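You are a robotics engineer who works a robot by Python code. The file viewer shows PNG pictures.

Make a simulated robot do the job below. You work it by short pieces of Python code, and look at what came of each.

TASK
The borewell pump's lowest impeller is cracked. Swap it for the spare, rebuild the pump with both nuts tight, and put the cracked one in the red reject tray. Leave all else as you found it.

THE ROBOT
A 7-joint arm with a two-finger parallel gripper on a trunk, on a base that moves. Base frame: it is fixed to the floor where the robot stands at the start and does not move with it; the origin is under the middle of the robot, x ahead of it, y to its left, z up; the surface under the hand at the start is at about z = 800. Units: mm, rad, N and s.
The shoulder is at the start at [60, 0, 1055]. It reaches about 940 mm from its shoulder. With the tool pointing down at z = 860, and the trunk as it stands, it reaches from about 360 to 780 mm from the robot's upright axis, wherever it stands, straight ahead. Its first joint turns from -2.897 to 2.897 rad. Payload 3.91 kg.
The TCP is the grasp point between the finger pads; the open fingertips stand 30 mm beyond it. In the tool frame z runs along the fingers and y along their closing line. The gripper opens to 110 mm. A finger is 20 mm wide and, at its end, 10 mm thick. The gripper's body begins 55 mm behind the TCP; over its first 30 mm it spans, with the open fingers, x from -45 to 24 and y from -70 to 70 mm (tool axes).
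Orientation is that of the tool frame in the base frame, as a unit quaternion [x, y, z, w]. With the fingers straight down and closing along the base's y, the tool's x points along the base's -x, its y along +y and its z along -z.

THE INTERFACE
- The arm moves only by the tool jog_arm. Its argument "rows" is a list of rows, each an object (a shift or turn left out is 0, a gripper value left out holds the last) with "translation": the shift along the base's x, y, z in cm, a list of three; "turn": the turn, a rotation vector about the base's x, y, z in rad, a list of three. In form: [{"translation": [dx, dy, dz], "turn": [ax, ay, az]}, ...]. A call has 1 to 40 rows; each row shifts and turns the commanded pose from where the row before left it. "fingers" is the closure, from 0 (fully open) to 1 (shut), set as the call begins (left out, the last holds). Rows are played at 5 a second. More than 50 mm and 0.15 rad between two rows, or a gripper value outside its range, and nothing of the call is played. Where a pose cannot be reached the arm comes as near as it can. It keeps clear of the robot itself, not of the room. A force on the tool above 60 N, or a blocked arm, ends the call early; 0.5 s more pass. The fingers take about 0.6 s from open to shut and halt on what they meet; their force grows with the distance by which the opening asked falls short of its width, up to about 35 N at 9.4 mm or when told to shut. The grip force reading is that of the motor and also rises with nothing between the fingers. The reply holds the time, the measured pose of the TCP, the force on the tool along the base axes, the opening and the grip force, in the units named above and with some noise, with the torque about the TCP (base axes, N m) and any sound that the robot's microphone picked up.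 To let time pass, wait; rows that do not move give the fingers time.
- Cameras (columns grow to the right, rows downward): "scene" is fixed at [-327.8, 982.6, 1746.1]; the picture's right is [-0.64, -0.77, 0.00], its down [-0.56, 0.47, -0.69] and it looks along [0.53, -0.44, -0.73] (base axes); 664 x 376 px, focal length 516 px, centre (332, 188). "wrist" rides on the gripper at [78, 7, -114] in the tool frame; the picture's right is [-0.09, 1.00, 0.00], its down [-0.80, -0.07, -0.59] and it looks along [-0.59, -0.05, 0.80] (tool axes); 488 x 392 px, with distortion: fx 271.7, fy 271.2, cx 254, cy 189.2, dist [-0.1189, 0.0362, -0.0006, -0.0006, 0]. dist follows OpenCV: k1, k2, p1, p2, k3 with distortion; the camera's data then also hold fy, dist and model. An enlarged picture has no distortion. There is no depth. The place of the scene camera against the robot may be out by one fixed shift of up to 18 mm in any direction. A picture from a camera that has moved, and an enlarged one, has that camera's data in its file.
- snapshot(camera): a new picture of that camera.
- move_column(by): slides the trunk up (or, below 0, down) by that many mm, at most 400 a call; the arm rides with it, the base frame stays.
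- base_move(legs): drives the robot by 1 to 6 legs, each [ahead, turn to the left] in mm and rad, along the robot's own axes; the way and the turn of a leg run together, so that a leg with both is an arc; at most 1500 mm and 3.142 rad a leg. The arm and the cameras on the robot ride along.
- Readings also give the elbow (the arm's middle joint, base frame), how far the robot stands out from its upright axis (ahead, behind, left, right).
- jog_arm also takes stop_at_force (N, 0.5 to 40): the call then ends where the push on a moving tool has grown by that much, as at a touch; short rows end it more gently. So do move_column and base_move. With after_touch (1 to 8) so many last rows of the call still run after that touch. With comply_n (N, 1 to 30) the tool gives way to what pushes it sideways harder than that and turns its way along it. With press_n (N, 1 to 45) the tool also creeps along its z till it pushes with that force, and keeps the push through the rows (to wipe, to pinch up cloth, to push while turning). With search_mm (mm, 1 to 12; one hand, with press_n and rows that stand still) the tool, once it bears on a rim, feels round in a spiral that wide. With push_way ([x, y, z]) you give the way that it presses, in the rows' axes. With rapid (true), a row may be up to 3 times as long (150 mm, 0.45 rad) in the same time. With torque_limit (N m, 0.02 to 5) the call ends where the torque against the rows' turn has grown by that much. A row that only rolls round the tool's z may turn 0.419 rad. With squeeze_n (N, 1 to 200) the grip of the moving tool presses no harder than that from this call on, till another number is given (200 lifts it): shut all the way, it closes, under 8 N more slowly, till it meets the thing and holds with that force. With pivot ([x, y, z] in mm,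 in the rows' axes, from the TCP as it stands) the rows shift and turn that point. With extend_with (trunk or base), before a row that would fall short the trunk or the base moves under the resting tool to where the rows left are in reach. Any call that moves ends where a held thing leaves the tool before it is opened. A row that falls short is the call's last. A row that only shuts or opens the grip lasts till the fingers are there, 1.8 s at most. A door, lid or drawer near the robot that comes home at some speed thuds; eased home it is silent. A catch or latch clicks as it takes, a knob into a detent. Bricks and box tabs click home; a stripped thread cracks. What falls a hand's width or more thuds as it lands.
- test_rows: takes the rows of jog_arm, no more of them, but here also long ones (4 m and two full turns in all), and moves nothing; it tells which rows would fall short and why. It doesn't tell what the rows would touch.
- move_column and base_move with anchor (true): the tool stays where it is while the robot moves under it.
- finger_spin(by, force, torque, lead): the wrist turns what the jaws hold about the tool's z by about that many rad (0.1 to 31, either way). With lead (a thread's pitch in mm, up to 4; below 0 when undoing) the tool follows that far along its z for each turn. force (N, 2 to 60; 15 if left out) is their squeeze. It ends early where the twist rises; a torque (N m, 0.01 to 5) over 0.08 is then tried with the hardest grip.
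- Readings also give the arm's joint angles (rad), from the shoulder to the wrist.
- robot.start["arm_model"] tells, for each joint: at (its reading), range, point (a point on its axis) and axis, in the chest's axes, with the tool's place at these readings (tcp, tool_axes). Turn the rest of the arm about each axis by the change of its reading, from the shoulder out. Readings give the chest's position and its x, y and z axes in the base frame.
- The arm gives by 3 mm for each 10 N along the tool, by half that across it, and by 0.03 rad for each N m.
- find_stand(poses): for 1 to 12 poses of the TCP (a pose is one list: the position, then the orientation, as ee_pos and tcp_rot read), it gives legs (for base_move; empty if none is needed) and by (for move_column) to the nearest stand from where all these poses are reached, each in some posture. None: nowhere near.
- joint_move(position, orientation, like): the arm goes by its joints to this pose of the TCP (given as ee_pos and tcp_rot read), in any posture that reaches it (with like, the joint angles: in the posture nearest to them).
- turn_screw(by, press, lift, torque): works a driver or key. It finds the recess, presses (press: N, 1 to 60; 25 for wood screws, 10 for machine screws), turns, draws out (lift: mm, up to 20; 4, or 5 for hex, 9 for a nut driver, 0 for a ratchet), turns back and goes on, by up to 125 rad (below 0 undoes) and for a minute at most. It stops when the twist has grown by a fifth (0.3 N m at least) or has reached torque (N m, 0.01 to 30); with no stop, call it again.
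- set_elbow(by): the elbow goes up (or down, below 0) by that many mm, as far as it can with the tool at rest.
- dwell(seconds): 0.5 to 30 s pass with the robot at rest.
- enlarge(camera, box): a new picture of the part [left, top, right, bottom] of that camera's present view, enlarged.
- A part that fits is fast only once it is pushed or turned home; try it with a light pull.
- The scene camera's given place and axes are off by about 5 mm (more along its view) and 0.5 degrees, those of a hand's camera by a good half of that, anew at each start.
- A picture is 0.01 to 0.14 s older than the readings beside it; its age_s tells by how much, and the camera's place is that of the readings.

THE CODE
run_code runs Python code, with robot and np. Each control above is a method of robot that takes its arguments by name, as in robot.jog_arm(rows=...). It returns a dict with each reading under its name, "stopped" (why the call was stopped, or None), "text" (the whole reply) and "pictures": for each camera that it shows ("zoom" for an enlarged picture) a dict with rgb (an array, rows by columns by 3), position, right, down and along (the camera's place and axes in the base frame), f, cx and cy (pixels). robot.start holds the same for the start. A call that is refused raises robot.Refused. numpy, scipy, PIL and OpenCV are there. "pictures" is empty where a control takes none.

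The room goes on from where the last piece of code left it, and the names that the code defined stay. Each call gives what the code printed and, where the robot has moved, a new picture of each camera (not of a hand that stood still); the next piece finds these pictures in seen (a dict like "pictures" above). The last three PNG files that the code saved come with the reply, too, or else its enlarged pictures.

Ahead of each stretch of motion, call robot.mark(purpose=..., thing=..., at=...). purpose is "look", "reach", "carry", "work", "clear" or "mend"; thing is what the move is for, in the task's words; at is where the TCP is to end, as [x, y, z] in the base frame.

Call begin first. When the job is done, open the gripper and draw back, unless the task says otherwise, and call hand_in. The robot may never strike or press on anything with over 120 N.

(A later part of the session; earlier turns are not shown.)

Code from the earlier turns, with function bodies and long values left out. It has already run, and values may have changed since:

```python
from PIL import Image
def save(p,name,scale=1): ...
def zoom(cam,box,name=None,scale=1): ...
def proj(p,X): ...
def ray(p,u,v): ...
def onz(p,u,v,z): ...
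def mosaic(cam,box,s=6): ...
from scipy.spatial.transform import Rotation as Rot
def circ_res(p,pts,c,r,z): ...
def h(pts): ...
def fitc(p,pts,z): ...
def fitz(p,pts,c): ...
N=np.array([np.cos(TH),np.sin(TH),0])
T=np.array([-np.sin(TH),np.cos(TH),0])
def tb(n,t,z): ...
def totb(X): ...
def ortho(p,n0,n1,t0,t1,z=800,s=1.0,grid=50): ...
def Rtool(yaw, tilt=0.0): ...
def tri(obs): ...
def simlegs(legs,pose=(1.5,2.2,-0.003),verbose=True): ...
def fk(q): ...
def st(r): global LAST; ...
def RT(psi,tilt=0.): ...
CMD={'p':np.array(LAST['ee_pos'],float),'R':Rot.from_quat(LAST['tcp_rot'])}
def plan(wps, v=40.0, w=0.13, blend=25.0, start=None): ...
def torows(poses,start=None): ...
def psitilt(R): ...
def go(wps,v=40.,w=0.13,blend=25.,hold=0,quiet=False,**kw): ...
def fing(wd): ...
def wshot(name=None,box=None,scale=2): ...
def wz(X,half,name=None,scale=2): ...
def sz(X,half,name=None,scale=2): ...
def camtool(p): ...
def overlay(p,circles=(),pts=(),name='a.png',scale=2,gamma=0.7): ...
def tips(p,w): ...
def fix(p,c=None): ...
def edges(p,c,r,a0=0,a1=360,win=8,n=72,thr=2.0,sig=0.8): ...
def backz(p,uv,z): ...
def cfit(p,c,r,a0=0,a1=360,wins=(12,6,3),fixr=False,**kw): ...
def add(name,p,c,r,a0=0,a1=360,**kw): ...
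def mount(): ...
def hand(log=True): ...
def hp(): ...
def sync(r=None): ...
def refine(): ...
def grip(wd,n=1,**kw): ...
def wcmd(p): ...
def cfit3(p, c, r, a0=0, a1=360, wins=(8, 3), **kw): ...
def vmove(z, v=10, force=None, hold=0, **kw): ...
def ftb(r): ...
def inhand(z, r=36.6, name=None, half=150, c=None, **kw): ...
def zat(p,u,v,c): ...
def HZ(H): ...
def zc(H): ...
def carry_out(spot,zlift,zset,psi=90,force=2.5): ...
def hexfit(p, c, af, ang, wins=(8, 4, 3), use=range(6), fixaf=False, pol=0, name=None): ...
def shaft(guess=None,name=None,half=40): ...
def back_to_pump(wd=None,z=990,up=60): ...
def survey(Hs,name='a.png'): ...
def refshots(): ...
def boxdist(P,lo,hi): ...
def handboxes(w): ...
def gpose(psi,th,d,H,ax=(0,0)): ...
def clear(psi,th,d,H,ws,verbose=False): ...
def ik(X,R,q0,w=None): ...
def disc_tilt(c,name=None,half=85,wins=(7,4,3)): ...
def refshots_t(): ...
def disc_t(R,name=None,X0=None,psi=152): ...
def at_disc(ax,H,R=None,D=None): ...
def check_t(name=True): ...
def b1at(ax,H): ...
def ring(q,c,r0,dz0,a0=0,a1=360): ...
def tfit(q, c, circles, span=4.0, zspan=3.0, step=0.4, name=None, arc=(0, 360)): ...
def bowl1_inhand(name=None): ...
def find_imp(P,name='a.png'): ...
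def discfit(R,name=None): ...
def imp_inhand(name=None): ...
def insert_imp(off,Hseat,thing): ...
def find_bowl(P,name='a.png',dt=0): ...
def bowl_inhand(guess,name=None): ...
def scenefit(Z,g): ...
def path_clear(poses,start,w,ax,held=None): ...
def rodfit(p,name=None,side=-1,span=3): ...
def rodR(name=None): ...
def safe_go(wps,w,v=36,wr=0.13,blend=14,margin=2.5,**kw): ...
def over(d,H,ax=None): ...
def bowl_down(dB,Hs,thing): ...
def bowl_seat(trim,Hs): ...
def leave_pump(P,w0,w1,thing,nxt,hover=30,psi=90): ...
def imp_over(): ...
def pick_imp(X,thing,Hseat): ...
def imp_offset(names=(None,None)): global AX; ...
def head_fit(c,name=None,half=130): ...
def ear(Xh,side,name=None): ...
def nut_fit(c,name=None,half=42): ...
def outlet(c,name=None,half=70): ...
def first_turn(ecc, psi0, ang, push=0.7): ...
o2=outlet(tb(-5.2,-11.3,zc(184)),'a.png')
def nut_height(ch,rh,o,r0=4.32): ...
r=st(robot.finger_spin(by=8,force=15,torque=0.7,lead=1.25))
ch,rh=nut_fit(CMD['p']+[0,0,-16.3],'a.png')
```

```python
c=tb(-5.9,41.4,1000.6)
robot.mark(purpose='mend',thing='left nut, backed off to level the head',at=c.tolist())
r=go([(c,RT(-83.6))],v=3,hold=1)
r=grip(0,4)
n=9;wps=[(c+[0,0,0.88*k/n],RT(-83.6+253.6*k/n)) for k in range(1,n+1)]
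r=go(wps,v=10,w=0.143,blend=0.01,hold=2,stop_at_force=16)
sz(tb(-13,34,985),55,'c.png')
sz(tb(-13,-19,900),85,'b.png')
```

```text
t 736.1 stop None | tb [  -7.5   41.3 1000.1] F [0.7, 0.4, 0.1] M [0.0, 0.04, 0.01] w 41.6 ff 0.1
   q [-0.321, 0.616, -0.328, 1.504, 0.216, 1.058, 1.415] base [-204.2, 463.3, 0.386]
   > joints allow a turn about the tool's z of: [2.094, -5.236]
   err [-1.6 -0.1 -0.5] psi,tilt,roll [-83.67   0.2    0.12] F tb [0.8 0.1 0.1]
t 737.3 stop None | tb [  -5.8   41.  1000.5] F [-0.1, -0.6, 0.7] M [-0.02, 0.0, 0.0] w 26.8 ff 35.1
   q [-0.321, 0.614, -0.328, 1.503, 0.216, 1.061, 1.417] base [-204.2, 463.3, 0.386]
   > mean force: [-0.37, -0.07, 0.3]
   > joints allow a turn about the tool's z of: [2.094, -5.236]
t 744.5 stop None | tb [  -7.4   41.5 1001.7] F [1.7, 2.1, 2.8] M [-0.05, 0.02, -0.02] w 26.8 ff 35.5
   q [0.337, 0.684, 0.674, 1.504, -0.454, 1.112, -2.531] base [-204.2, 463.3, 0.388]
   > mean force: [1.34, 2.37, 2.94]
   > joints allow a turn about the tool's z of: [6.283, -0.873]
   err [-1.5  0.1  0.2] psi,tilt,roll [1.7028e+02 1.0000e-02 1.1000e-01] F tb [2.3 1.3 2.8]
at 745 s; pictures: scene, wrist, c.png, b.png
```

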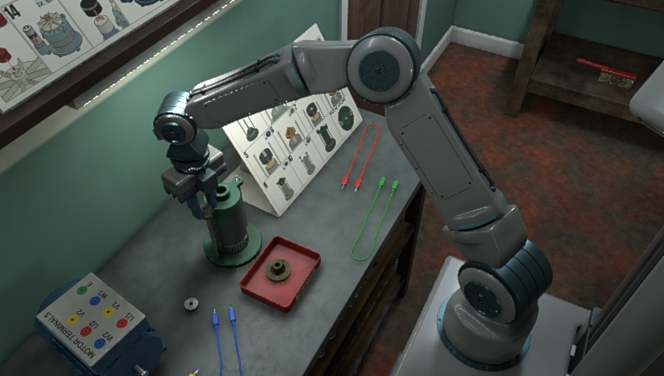

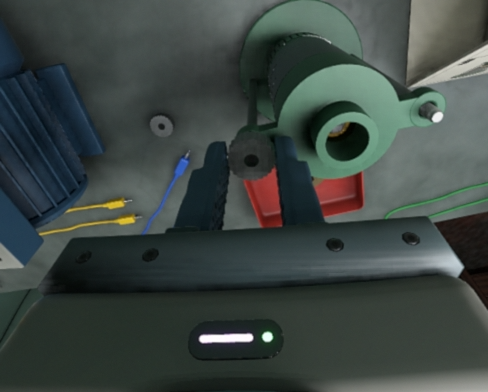

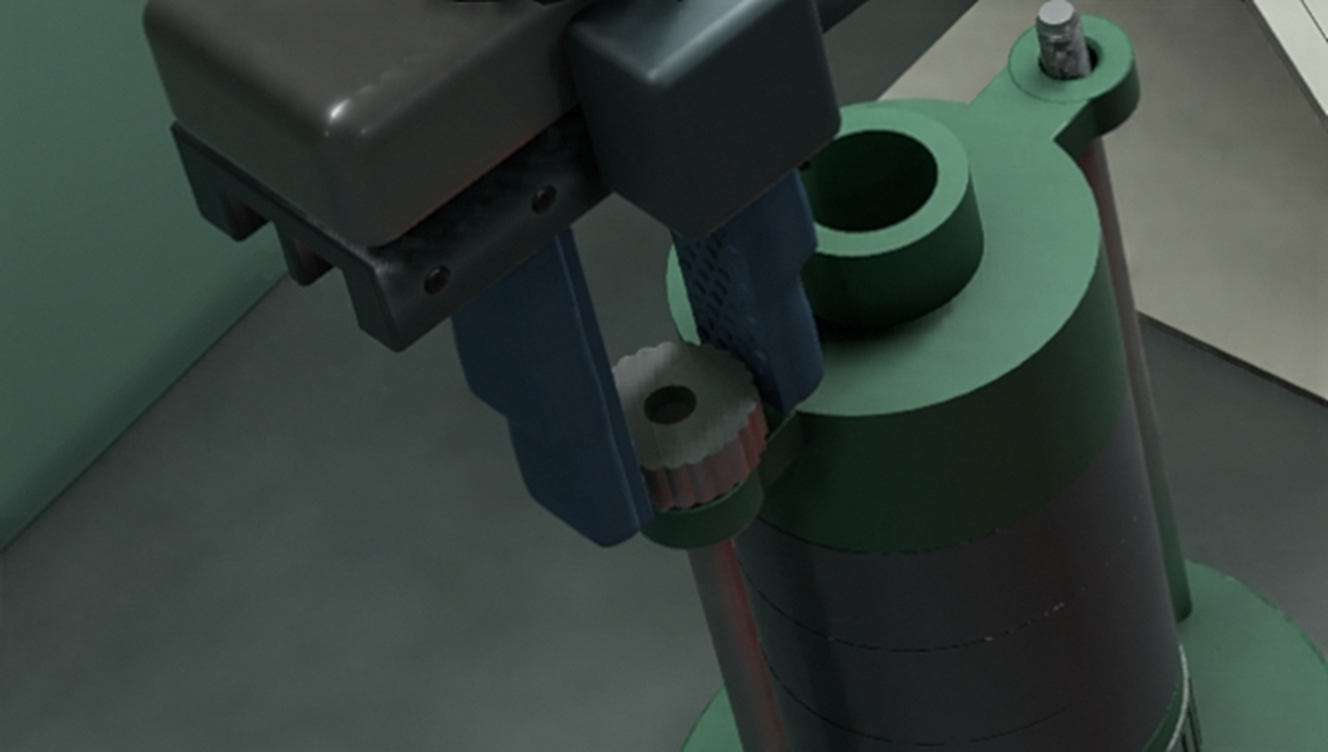

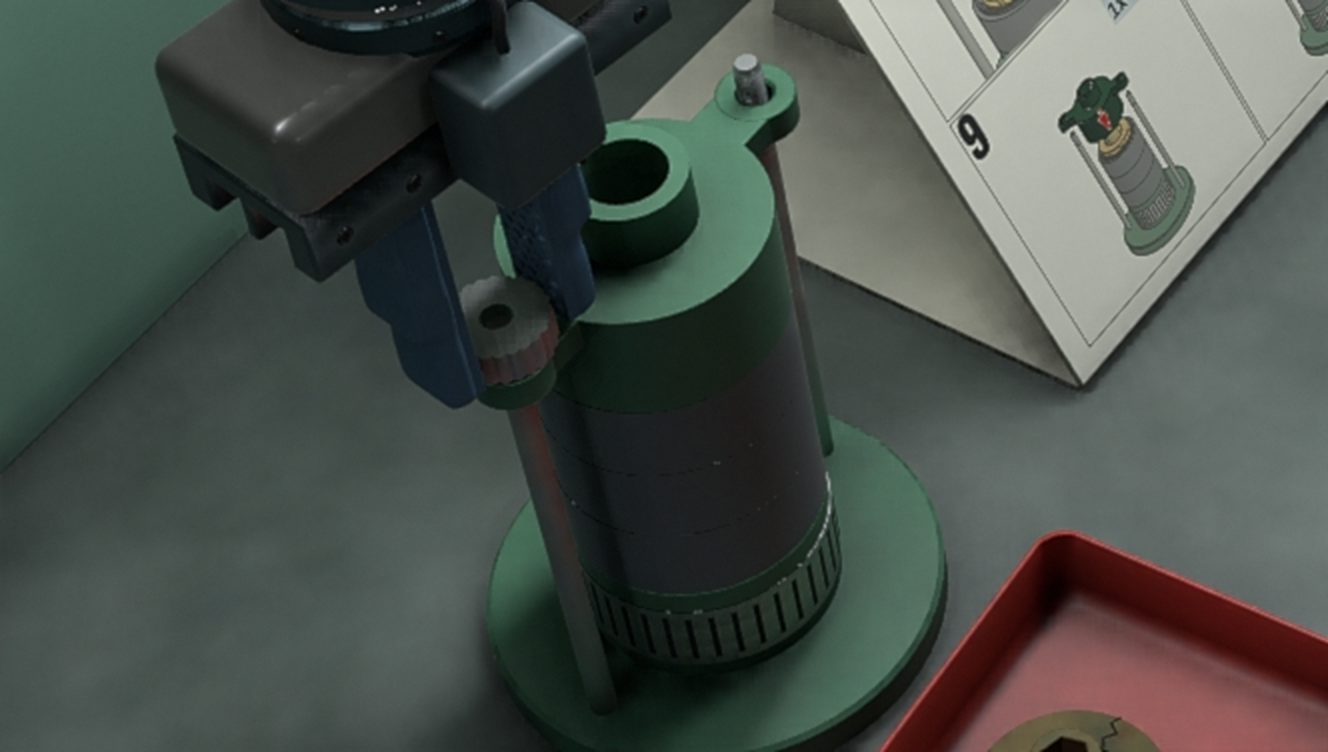

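```python
o2=outlet(tb(-5.2,-11.3,zc(184)),None)
ch,rh=nut_fit(CMD['p']+[0,0,-19],None);print((totb(ch)-totb(CMD['p'])).round(2));nut_height(ch,rh,o2)
AX=o2[0][:2]+[0.3,0]
rr_=rodfit(wcmd(wz(tb(AX[0],AX[1]-53,zc(179)),40)),'a.png',side=-1,span=4);print(rr_)
wz(tb(AX[0]+20,AX[1]+10,zc(135)),75,'b.png')
p=sz(tb(-13,0,945),42,None);a=p['rgb'].astype(float);a=np.clip(255*(a/140)**0.7,0,255).astype(np.uint8);Image.fromarray(a).resize((1328,752),Image.LANCZOS).save('c.png')
```

```text
outlet 3d [ -4.52 -12.24 985.08] (142, 143) level fit [ -4.34 -12.17 985.4 ] 11.905 (72, 72)
   hole [ -3.98  41.27 982.48] 4.299 (72, 72) knurl r pct [13.22 13.7  13.96]
[  1.92  -0.13 -19.  ]
   nut [ -4.35  41.37 981.82] bottom above ear -0.25
(array([ -4.07746997, -63.93993569, 980.4       ]), np.float64(2.961222616905916), (72, 72))
at 745 s; pictures: a.png, b.png, c.png
```

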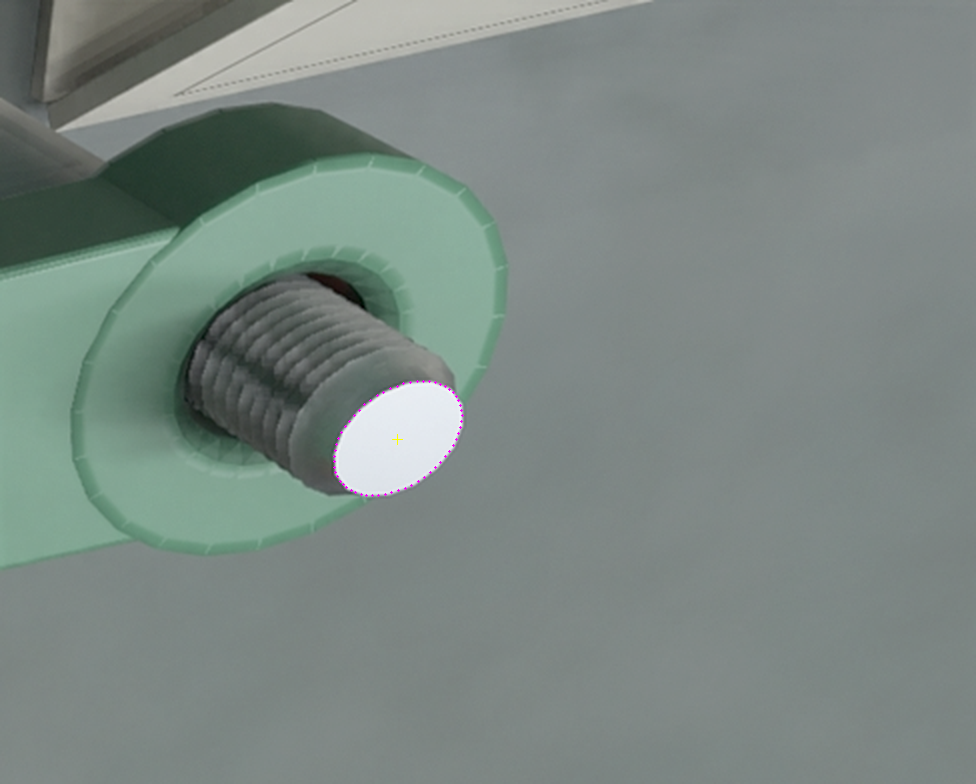

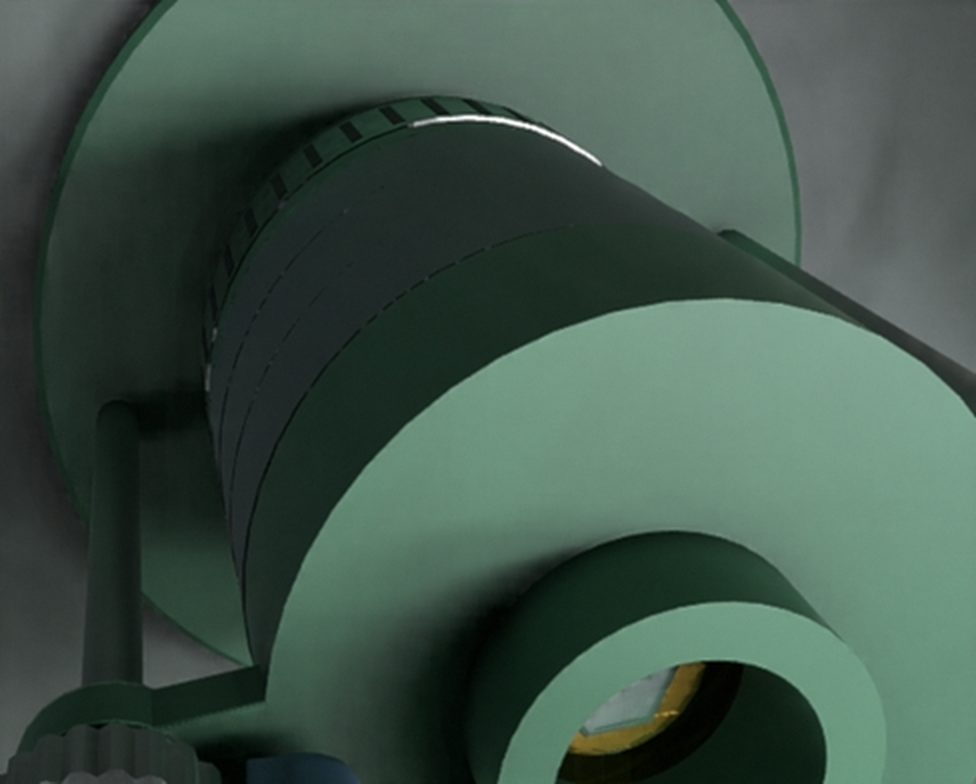

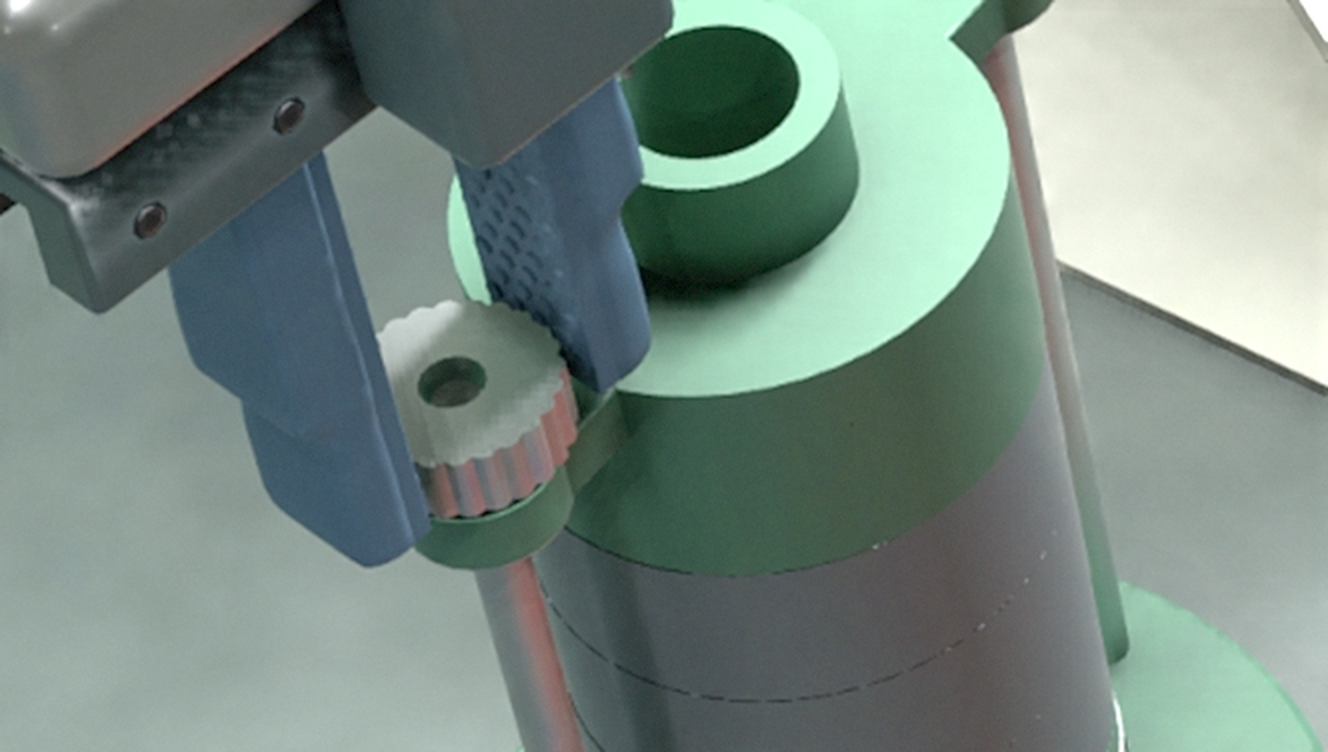

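```python
NL=totb(CMD['p']).copy()
P=tb(-26.6,160.6,834.3)
robot.mark(purpose='clear',thing='left nut',at=(CMD['p']+[0,0,26]).tolist())
grip(42)
robot.mark(purpose='reach',thing='right nut',at=P.tolist())
AX=np.array([-6.3,-11.7])
r=safe_go([(CMD['p']+[0,0,29],RT(170)),(tb(-16,105,1025),RT(170)),(tb(-26.6,160.6,950),RT(170)),(P+[0,0,28],RT(170))],42,v=28,blend=14,hold=2)
c=P.copy();c[2]=zc(15)
ch,rh=nut_fit(c,'a.png')
cam=wcmd(wshot())['position'];Xn=cam+(ch-cam)*4.32/rh;print(totb(Xn))
sz(tb(-13,34,985),55,'c.png')
```

```text
t 745.5 stop None | tb [  -7.5   41.6 1001.5] F [0.1, -0.8, 0.0] M [0.02, 0.01, 0.02] w 41.6 ff 0.0
   q [0.335, 0.686, 0.674, 1.504, -0.454, 1.114, -2.531] base [-204.2, 463.3, 0.386]
   > mean force: [0.24, 0.15, 0.37]
   > joints allow a turn about the tool's z of: [6.283, -0.873]
   clearance (np.float64(16.0), 'tip1', 'rodL', array([ -11.,   74., 1028.]))
t 748.4 stop None | tb [-28.3 159.7 862.2] F [0.4, -0.2, 0.3] M [0.01, -0.01, 0.03] w 41.6 ff 0.0
   q [0.065, 0.885, 0.571, 1.573, -0.583, 0.86, -2.231] base [-204.2, 463.3, 0.386]
   > mean force: [-0.05, -0.05, 0.21]
   > joints allow a turn about the tool's z of: [6.283, -1.047]
   err [-1.7 -0.9 -0.1] psi,tilt,roll [1.7028e+02 1.0000e-02 1.1000e-01] F tb [ 0.3 -0.3  0.3]
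   hole [-23.96 161.65 816.4 ] 4.327 (72, 72) knurl r pct [13.32 13.81 14.04]
[-23.84023895 161.61598962 816.65525391]
at 748 s; pictures: scene, wrist, a.png, c.png
```

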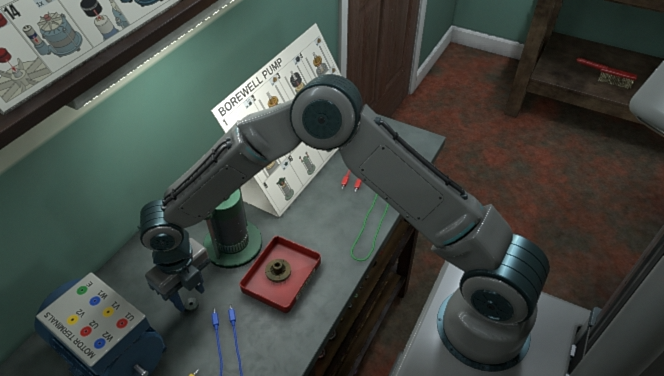

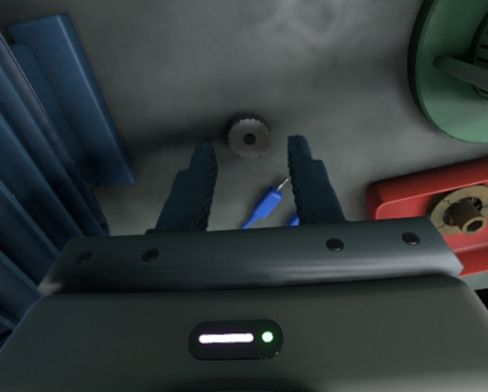

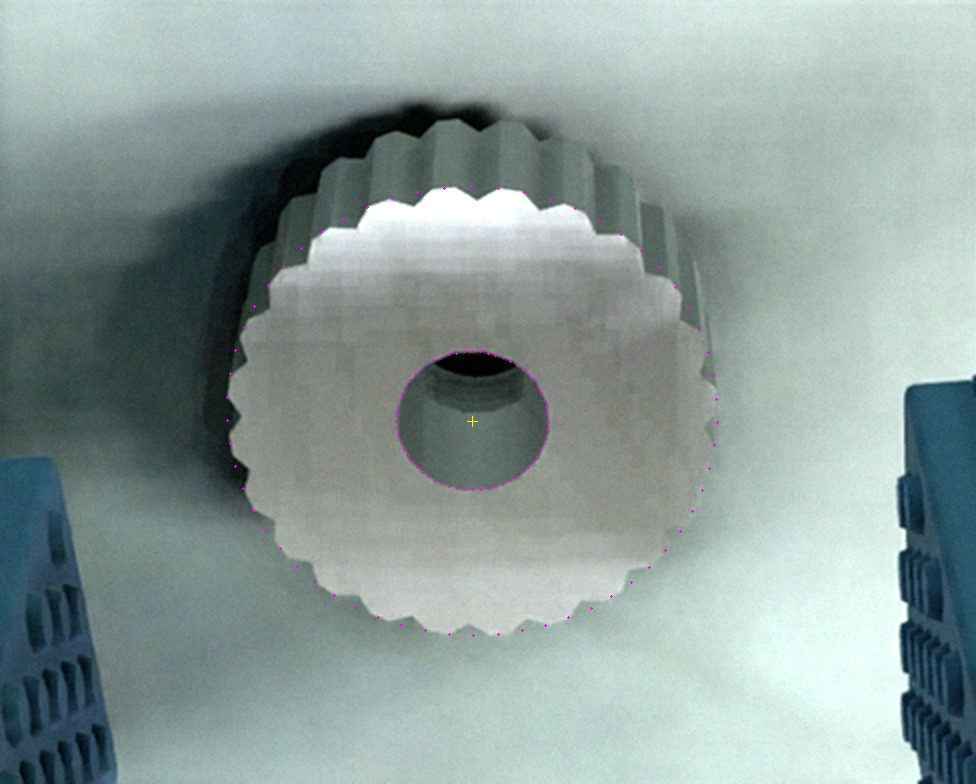

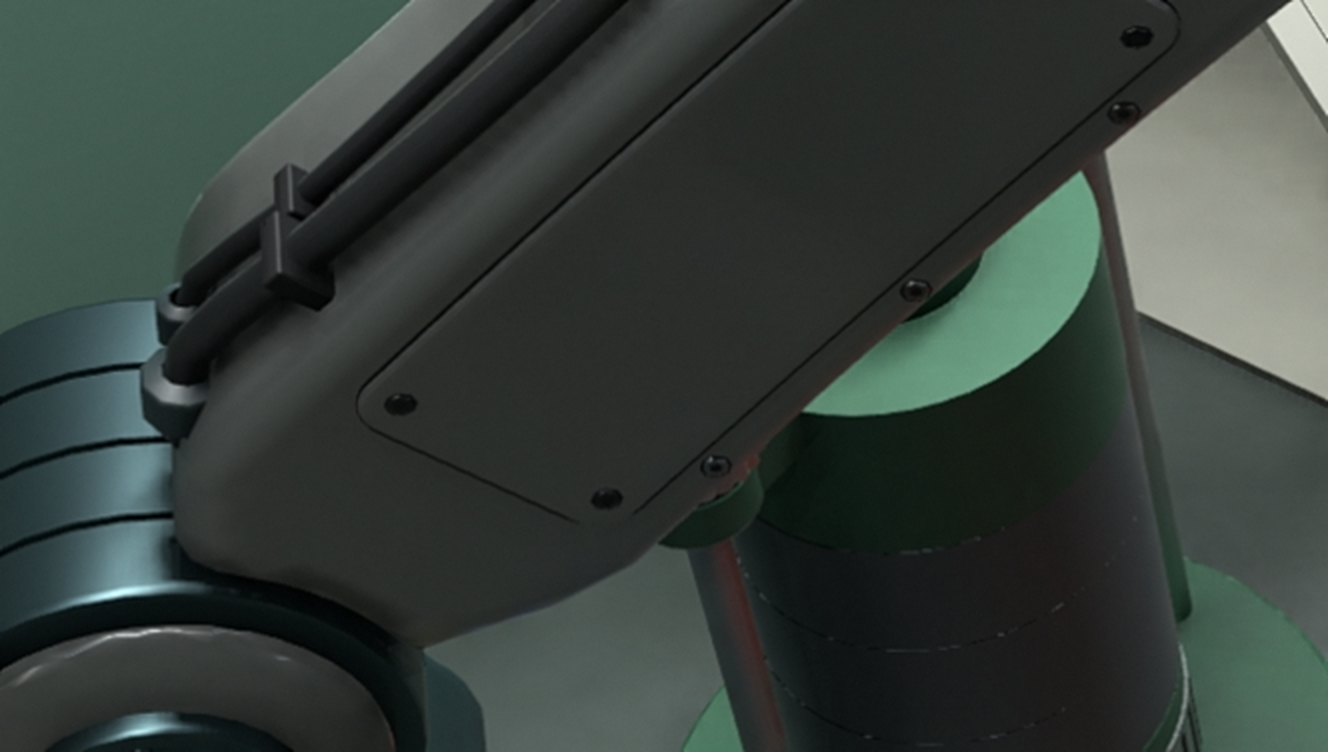

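```python
xd=lambda ps:RT(ps).apply([1,0,0])
G=Xn-1.3*xd(170)+[0,0,19.2]
r=go([(G,RT(170))],v=7,stop_at_force=8)
assert not r['stopped']
RR=np.array([-4.6,-64.7])
robot.mark(purpose='carry',thing='right nut',at=tb(RR[0],RR[1],1006).tolist())
r=grip(0,4)
r=vmove(CMD['p'][2]+20,v=4)
assert not r['stopped']
ch,rh=nut_fit(CMD['p']+[0,0,-19],None)
cam=wcmd(wshot())['position'];dN=cam+(ch-cam)*4.32/rh-CMD['p'];print(np.round([dN@N,dN@T,dN[2]],2))
assert np.hypot(*dN[:2])<3.5 and abs(dN[2]+19)<2.5
hv=tb(RR[0],RR[1],1046)-dN*[1,1,0]
r=safe_go([(tb(-25,160,950),RT(170)),(tb(-16,112,1040),RT(170)),(hv,RT(170))],28,v=30,blend=22,hold=3)
assert not r['stopped']
ch,rh=nut_fit(CMD['p']+dN,'a.png');print((totb(ch)-totb(CMD['p'])).round(2))
AX=RR+[0,53]
rd=rodfit(wcmd(wz(tb(RR[0],RR[1],zc(179)),40)),'c.png',side=-1,span=4);print(rd)
o=outlet(tb(*AX,zc(184)),'b.png')
```

```text
t 750.0 stop None | tb [-25.9 161.2 834. ] F [-0.7, 0.2, 0.2] M [-0.02, 0.01, 0.0] w 41.6 ff 0.1
   q [0.044, 0.937, 0.548, 1.557, -0.606, 0.824, -2.217] base [-204.2, 463.3, 0.386]
   > joints allow a turn about the tool's z of: [6.283, -1.047]
   err [-0.7 -0.6 -1.9] psi,tilt,roll [170.28  -0.    -0.  ] F tb [-0.6  0.4  0.2]
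t 751.2 stop None | tb [-25.8 161.3 834.4] F [0.6, -0.7, 1.6] M [-0.02, 0.0, -0.03] w 26.3 ff 34.8
   q [0.044, 0.937, 0.548, 1.555, -0.606, 0.826, -2.217] base [-204.2, 463.3, 0.386]
   > mean force: [-0.21, 0.12, 0.11]
   > joints allow a turn about the tool's z of: [6.283, -1.047]
t 753.0 stop None | tb [-26.  160.4 853.7] F [0.4, 0.1, -0.5] M [-0.01, -0.04, 0.0] w 26.3 ff 35.1
   q [0.056, 0.904, 0.565, 1.557, -0.59, 0.857, -2.229] base [-204.2, 463.3, 0.386]
   > joints allow a turn about the tool's z of: [6.283, -1.047]
   cmd [-25.12 161.84 855.86] F tb [ 0.4 -0.1 -0.5]
   hole [-25.57 162.13 836.86] 4.342 (72, 72) knurl r pct [13.24 13.81 14.23]
[ -0.06   0.19 -18.33]
   clearance (np.float64(30.0), 'tip1', 'rodL', array([ -13.,   66., 1042.]))
t 756.4 stop None | tb [  -5.7  -65.  1045.3] F [0.1, 1.1, -1.5] M [0.01, -0.01, -0.05] w 26.3 ff 35.3
   q [0.527, 0.635, 0.684, 1.454, -0.412, 1.203, -2.749] base [-204.2, 463.3, 0.386]
   > mean force: [0.02, -0.11, -0.37]
   > joints allow a turn about the tool's z of: [6.283, -0.698]
   err [-1.2 -0.1 -0.7] psi,tilt,roll [170.28  -0.    -0.  ] F tb [ 0.5  1.  -1.5]
   hole [  -4.57  -64.71 1027.67] 4.325 (59, 59) knurl r pct [13.26 13.78 14.04]
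[ -0.03   0.17 -18.33]
(array([ -3.23312351, -64.69449475, 980.4       ]), np.float64(2.9669109314875897), (65, 65))
   outlet 3d [ -3.01 -12.17 985.92] (130, 132) level fit [ -3.23 -11.94 985.4 ] 11.969 (72, 72)
at 756 s; pictures: scene, wrist, a.png, c.png, b.png
```

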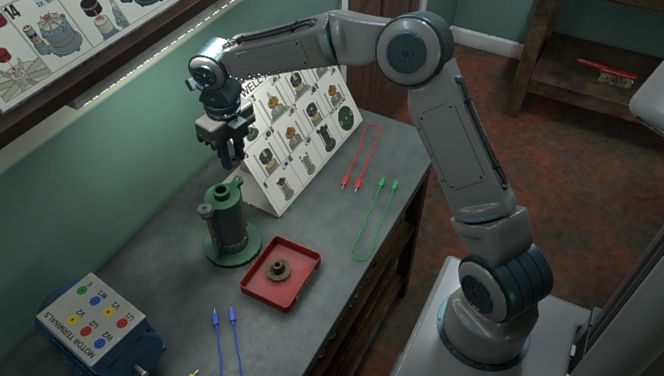

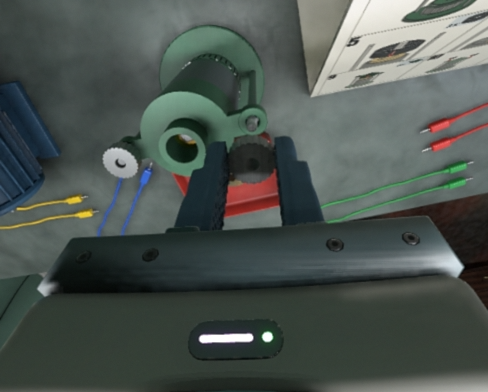

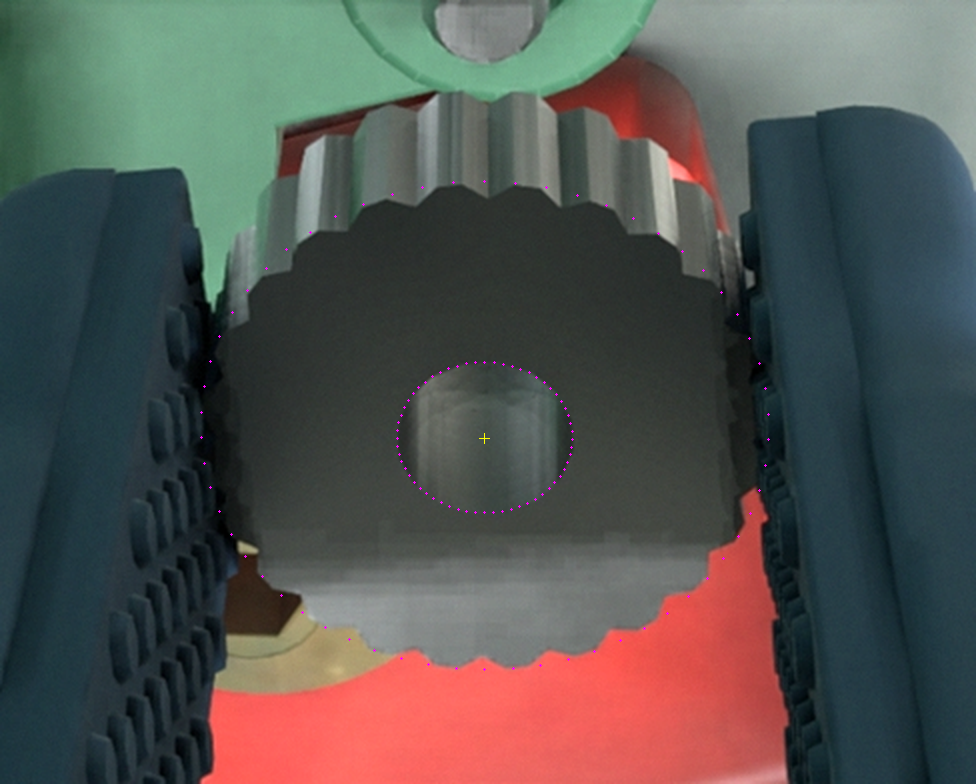

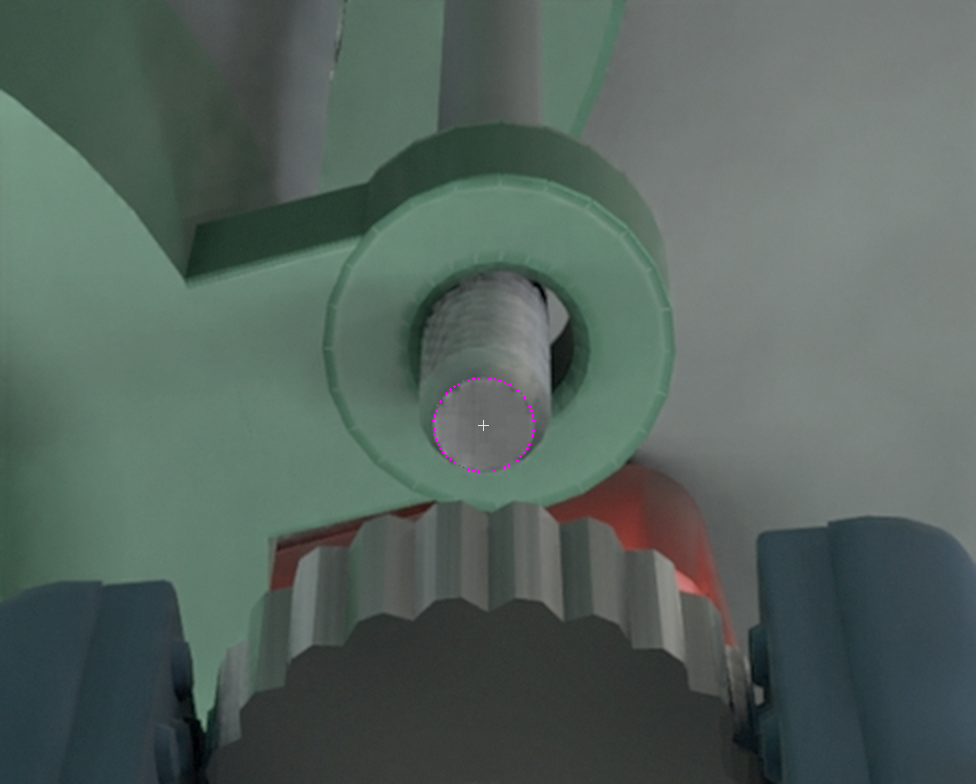

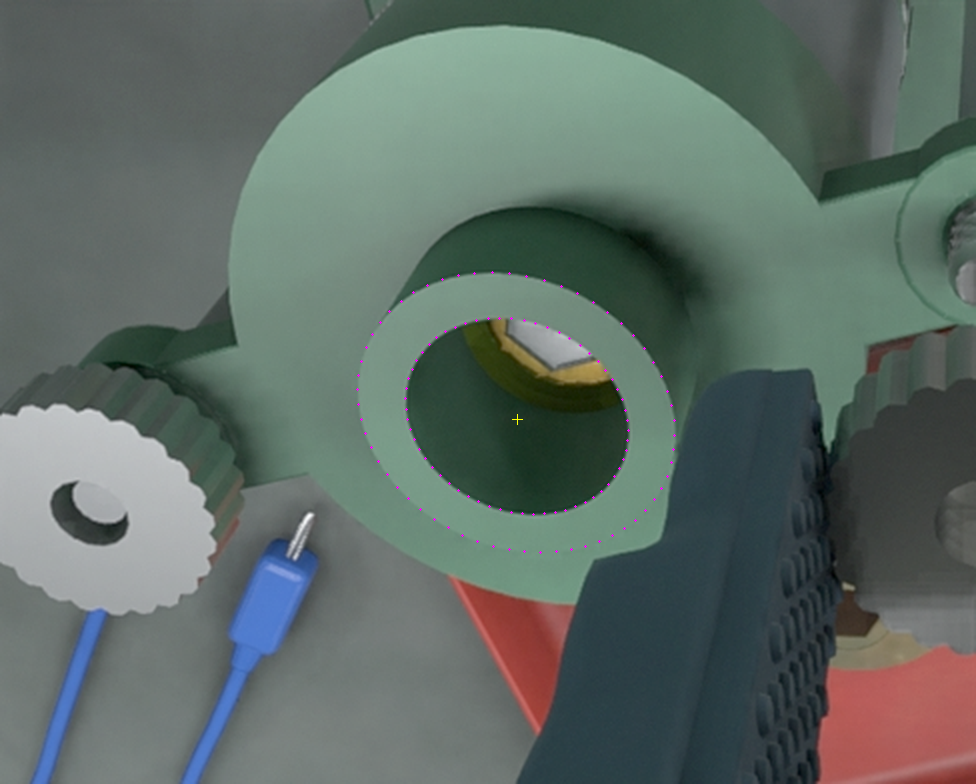

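```python
dN=-0.03*N+0.17*T+np.array([0,0,-18.3])
def lnut(name=None):
    c=tb(-3.3,41.3,982.6);q=fix(wcmd(wz(c,42)));cc,rr,uv,gg=cfit(q,c,4.32,wins=(14,5,3))
    if name: overlay(q,[(cc,rr)],[cc],name)
    print('   left nut',totb(cc).round(2),round(rr,3),gg)
lnut()
tg=tb(-3.43,-64.66,1017.2)-dN*[1,1,0]
robot.mark(purpose='work',thing='right nut onto its tie rod',at=(tg-[0,0,11]).tolist())
r=go([(tg+[0,0,16],RT(170)),(tg,RT(170))],v=8,blend=6,hold=2)
o=outlet(tb(-3,-12.2,zc(184)),'a.png');lnut('b.png')
rod=o[0]+[-0.42,-52.49,-6.0];nut=totb(CMD['p']+dN)
print('rod',rod.round(2),'nut-rod',(nut-rod).round(2))
sz(tb(-13,-60,975),55,'c.png')
```

```text
left nut [ -2.83  41.66 982.6 ] 4.315 (72, 72)
t 758.1 stop None | tb [  -4.4  -64.5 1015.4] F [0.2, -0.1, -1.0] M [0.0, 0.0, 0.0] w 26.3 ff 34.3
   q [0.518, 0.668, 0.667, 1.485, -0.435, 1.141, -2.733] base [-204.2, 463.3, 0.386]
   > mean force: [0.05, 0.19, -0.75]
   > joints allow a turn about the tool's z of: [6.283, -0.698]
   err [-1.   0.3 -1.8] psi,tilt,roll [170.28  -0.    -0.  ] F tb [ 0.1 -0.2 -1. ]
   outlet 3d [ -4.2  -11.85 986.79] (111, 113) level fit [ -4.95 -11.12 985.4 ] 12.042 (62, 62)
   left nut [ -4.48  42.81 982.6 ] 4.352 (72, 72)
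rod [ -4.62 -64.34 980.79] nut-rod [ 1.19 -0.32 18.11]
at 758 s; pictures: scene, wrist, a.png, b.png, c.png
```

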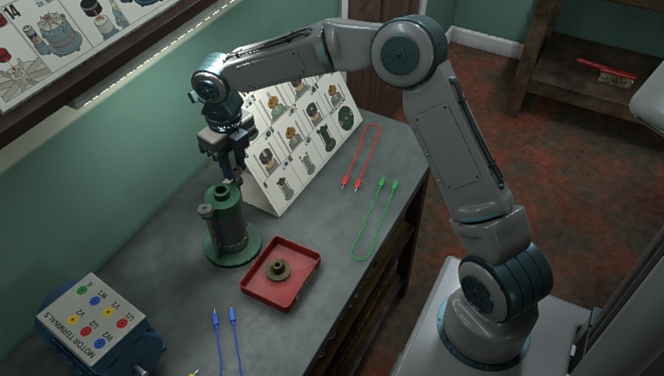

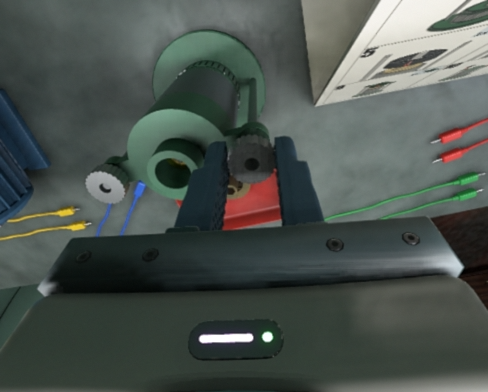

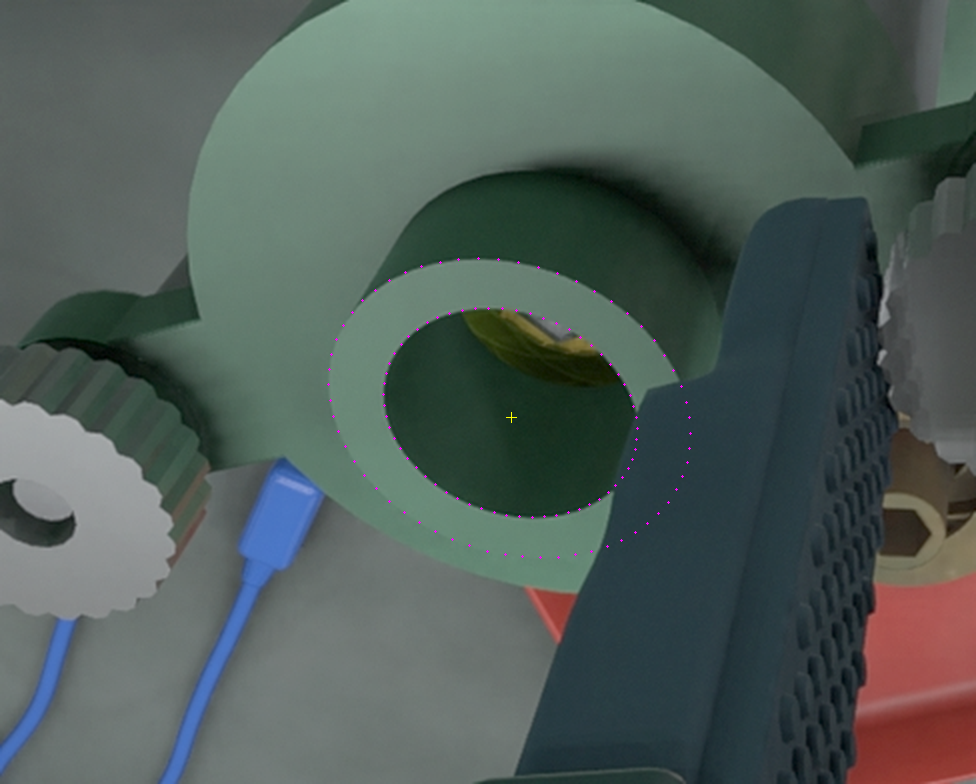

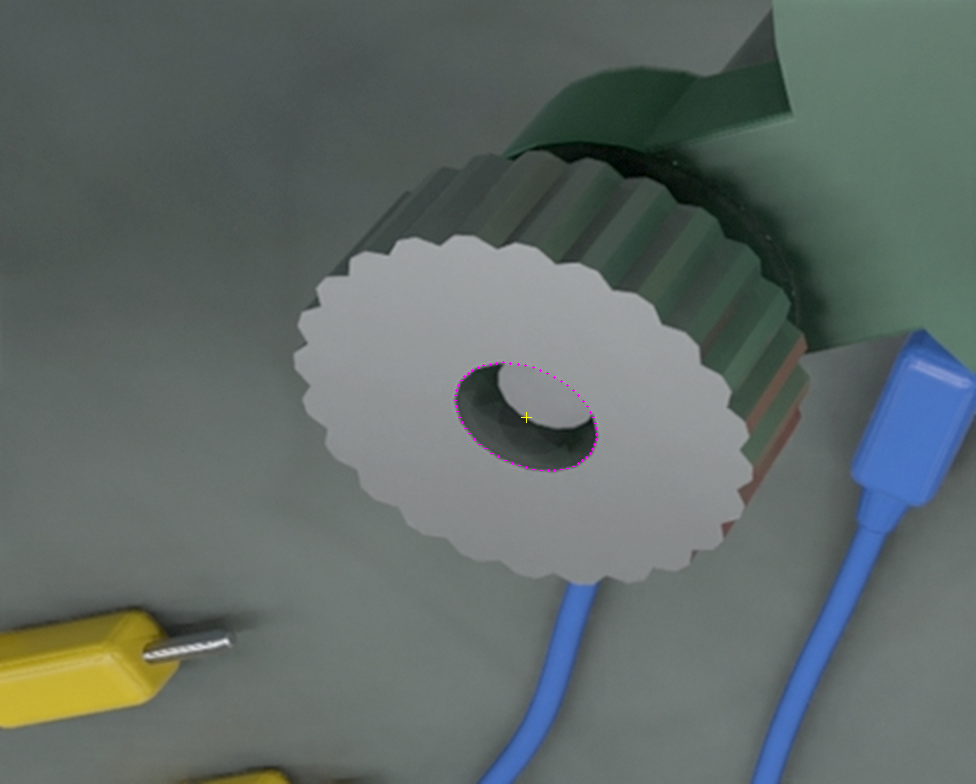

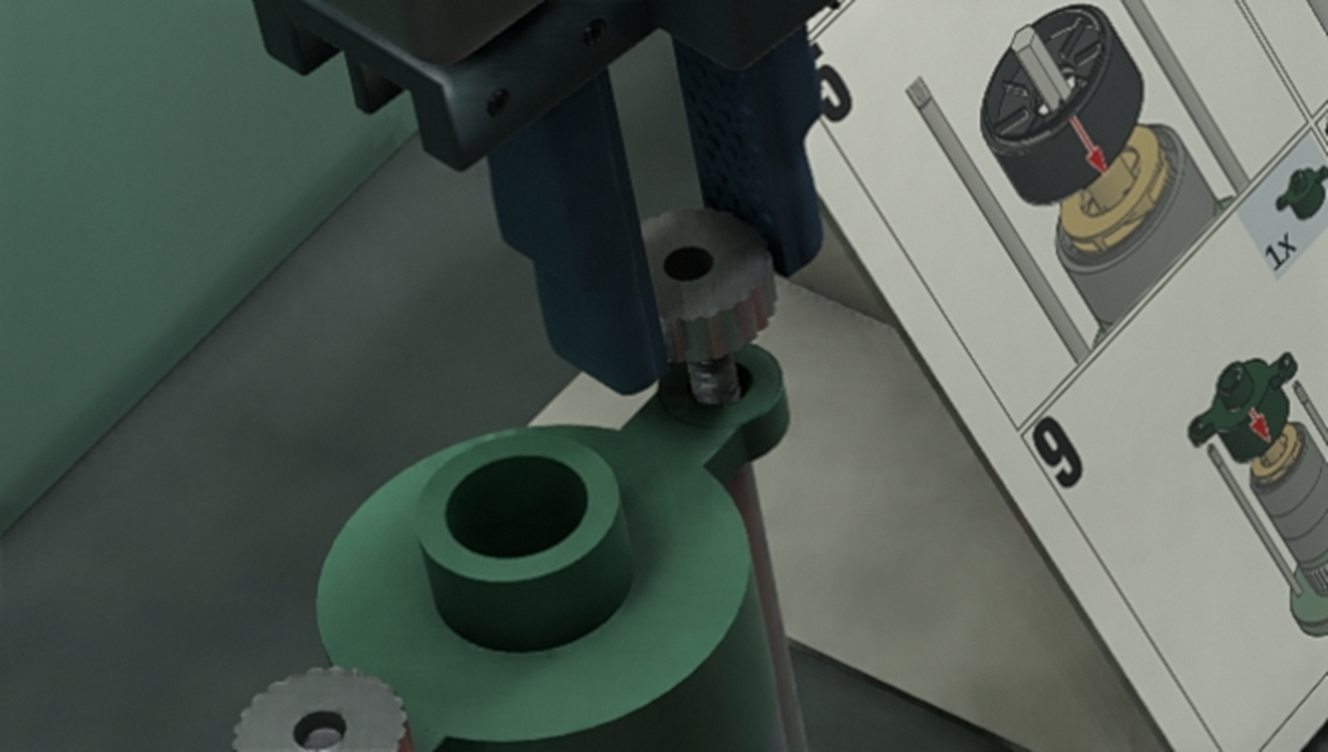

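```python
z1=CMD['p'][2];keep=CMD['p']-1.1*N+0.32*T
r=go([(keep-[0,0,1.2],None),(keep-[0,0,14.5],None)],v=1.3,blend=0.5,stop_at_force=4)
print('went',z1-CMD['p'][2])
o=outlet(tb(-4.2,-11.85,986.5)+(CMD['p']-keep)*[1,1,0],'a.png')
ch,rh=nut_fit(CMD['p']+dN,'b.png');print((totb(ch)-totb(CMD['p'])).round(2))
Xn=nut_height(ch,rh,o)
print('nut-rod',(totb(Xn)-(o[0]+[-0.42,-52.49,-6.0])).round(2))
sz(tb(-13,-60,975),55,'c.png')
```

```text
t 761.0 stop stopped in row 12: the force on the tool changed by as much as was asked; the commanded pose now lies on the row's line, as far along as the tool got | tb [  -5.1  -64.3 1005.3] F [0.1, 0.5, -0.2] M [-0.07, 0.01, -0.02] w 26.3 ff 34.5
   q [0.517, 0.675, 0.661, 1.503, -0.443, 1.119, -2.726] base [-204.2, 463.3, 0.386]
   > joints allow a turn about the tool's z of: [6.283, -0.698]
   > stopped in row 12: the force on the tool changed by as much as was asked; the commanded pose now lies on the row's line, as far along as the tool got
   err [-0.3  0.6  0. ] psi,tilt,roll [ 1.7039e+02 -1.3000e-01 -1.0000e-01] F tb [ 0.3  0.4 -0.2]
went 11.925737561951792
   outlet 3d [ -4.97 -12.17 984.51] (117, 120) level fit [ -4.46 -12.64 985.4 ] 11.849 (68, 71)
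   hole [ -4.73 -64.78 986.97] 4.313 (72, 72) knurl r pct [13.31 13.9  14.24]
[  0.08   0.13 -18.3 ]
   nut [ -4.85 -64.75 986.76] bottom above ear 5.25
nut-rod [ 0.53 -0.09  8.25]
at 761 s; pictures: scene, wrist, a.png, b.png, c.png
```

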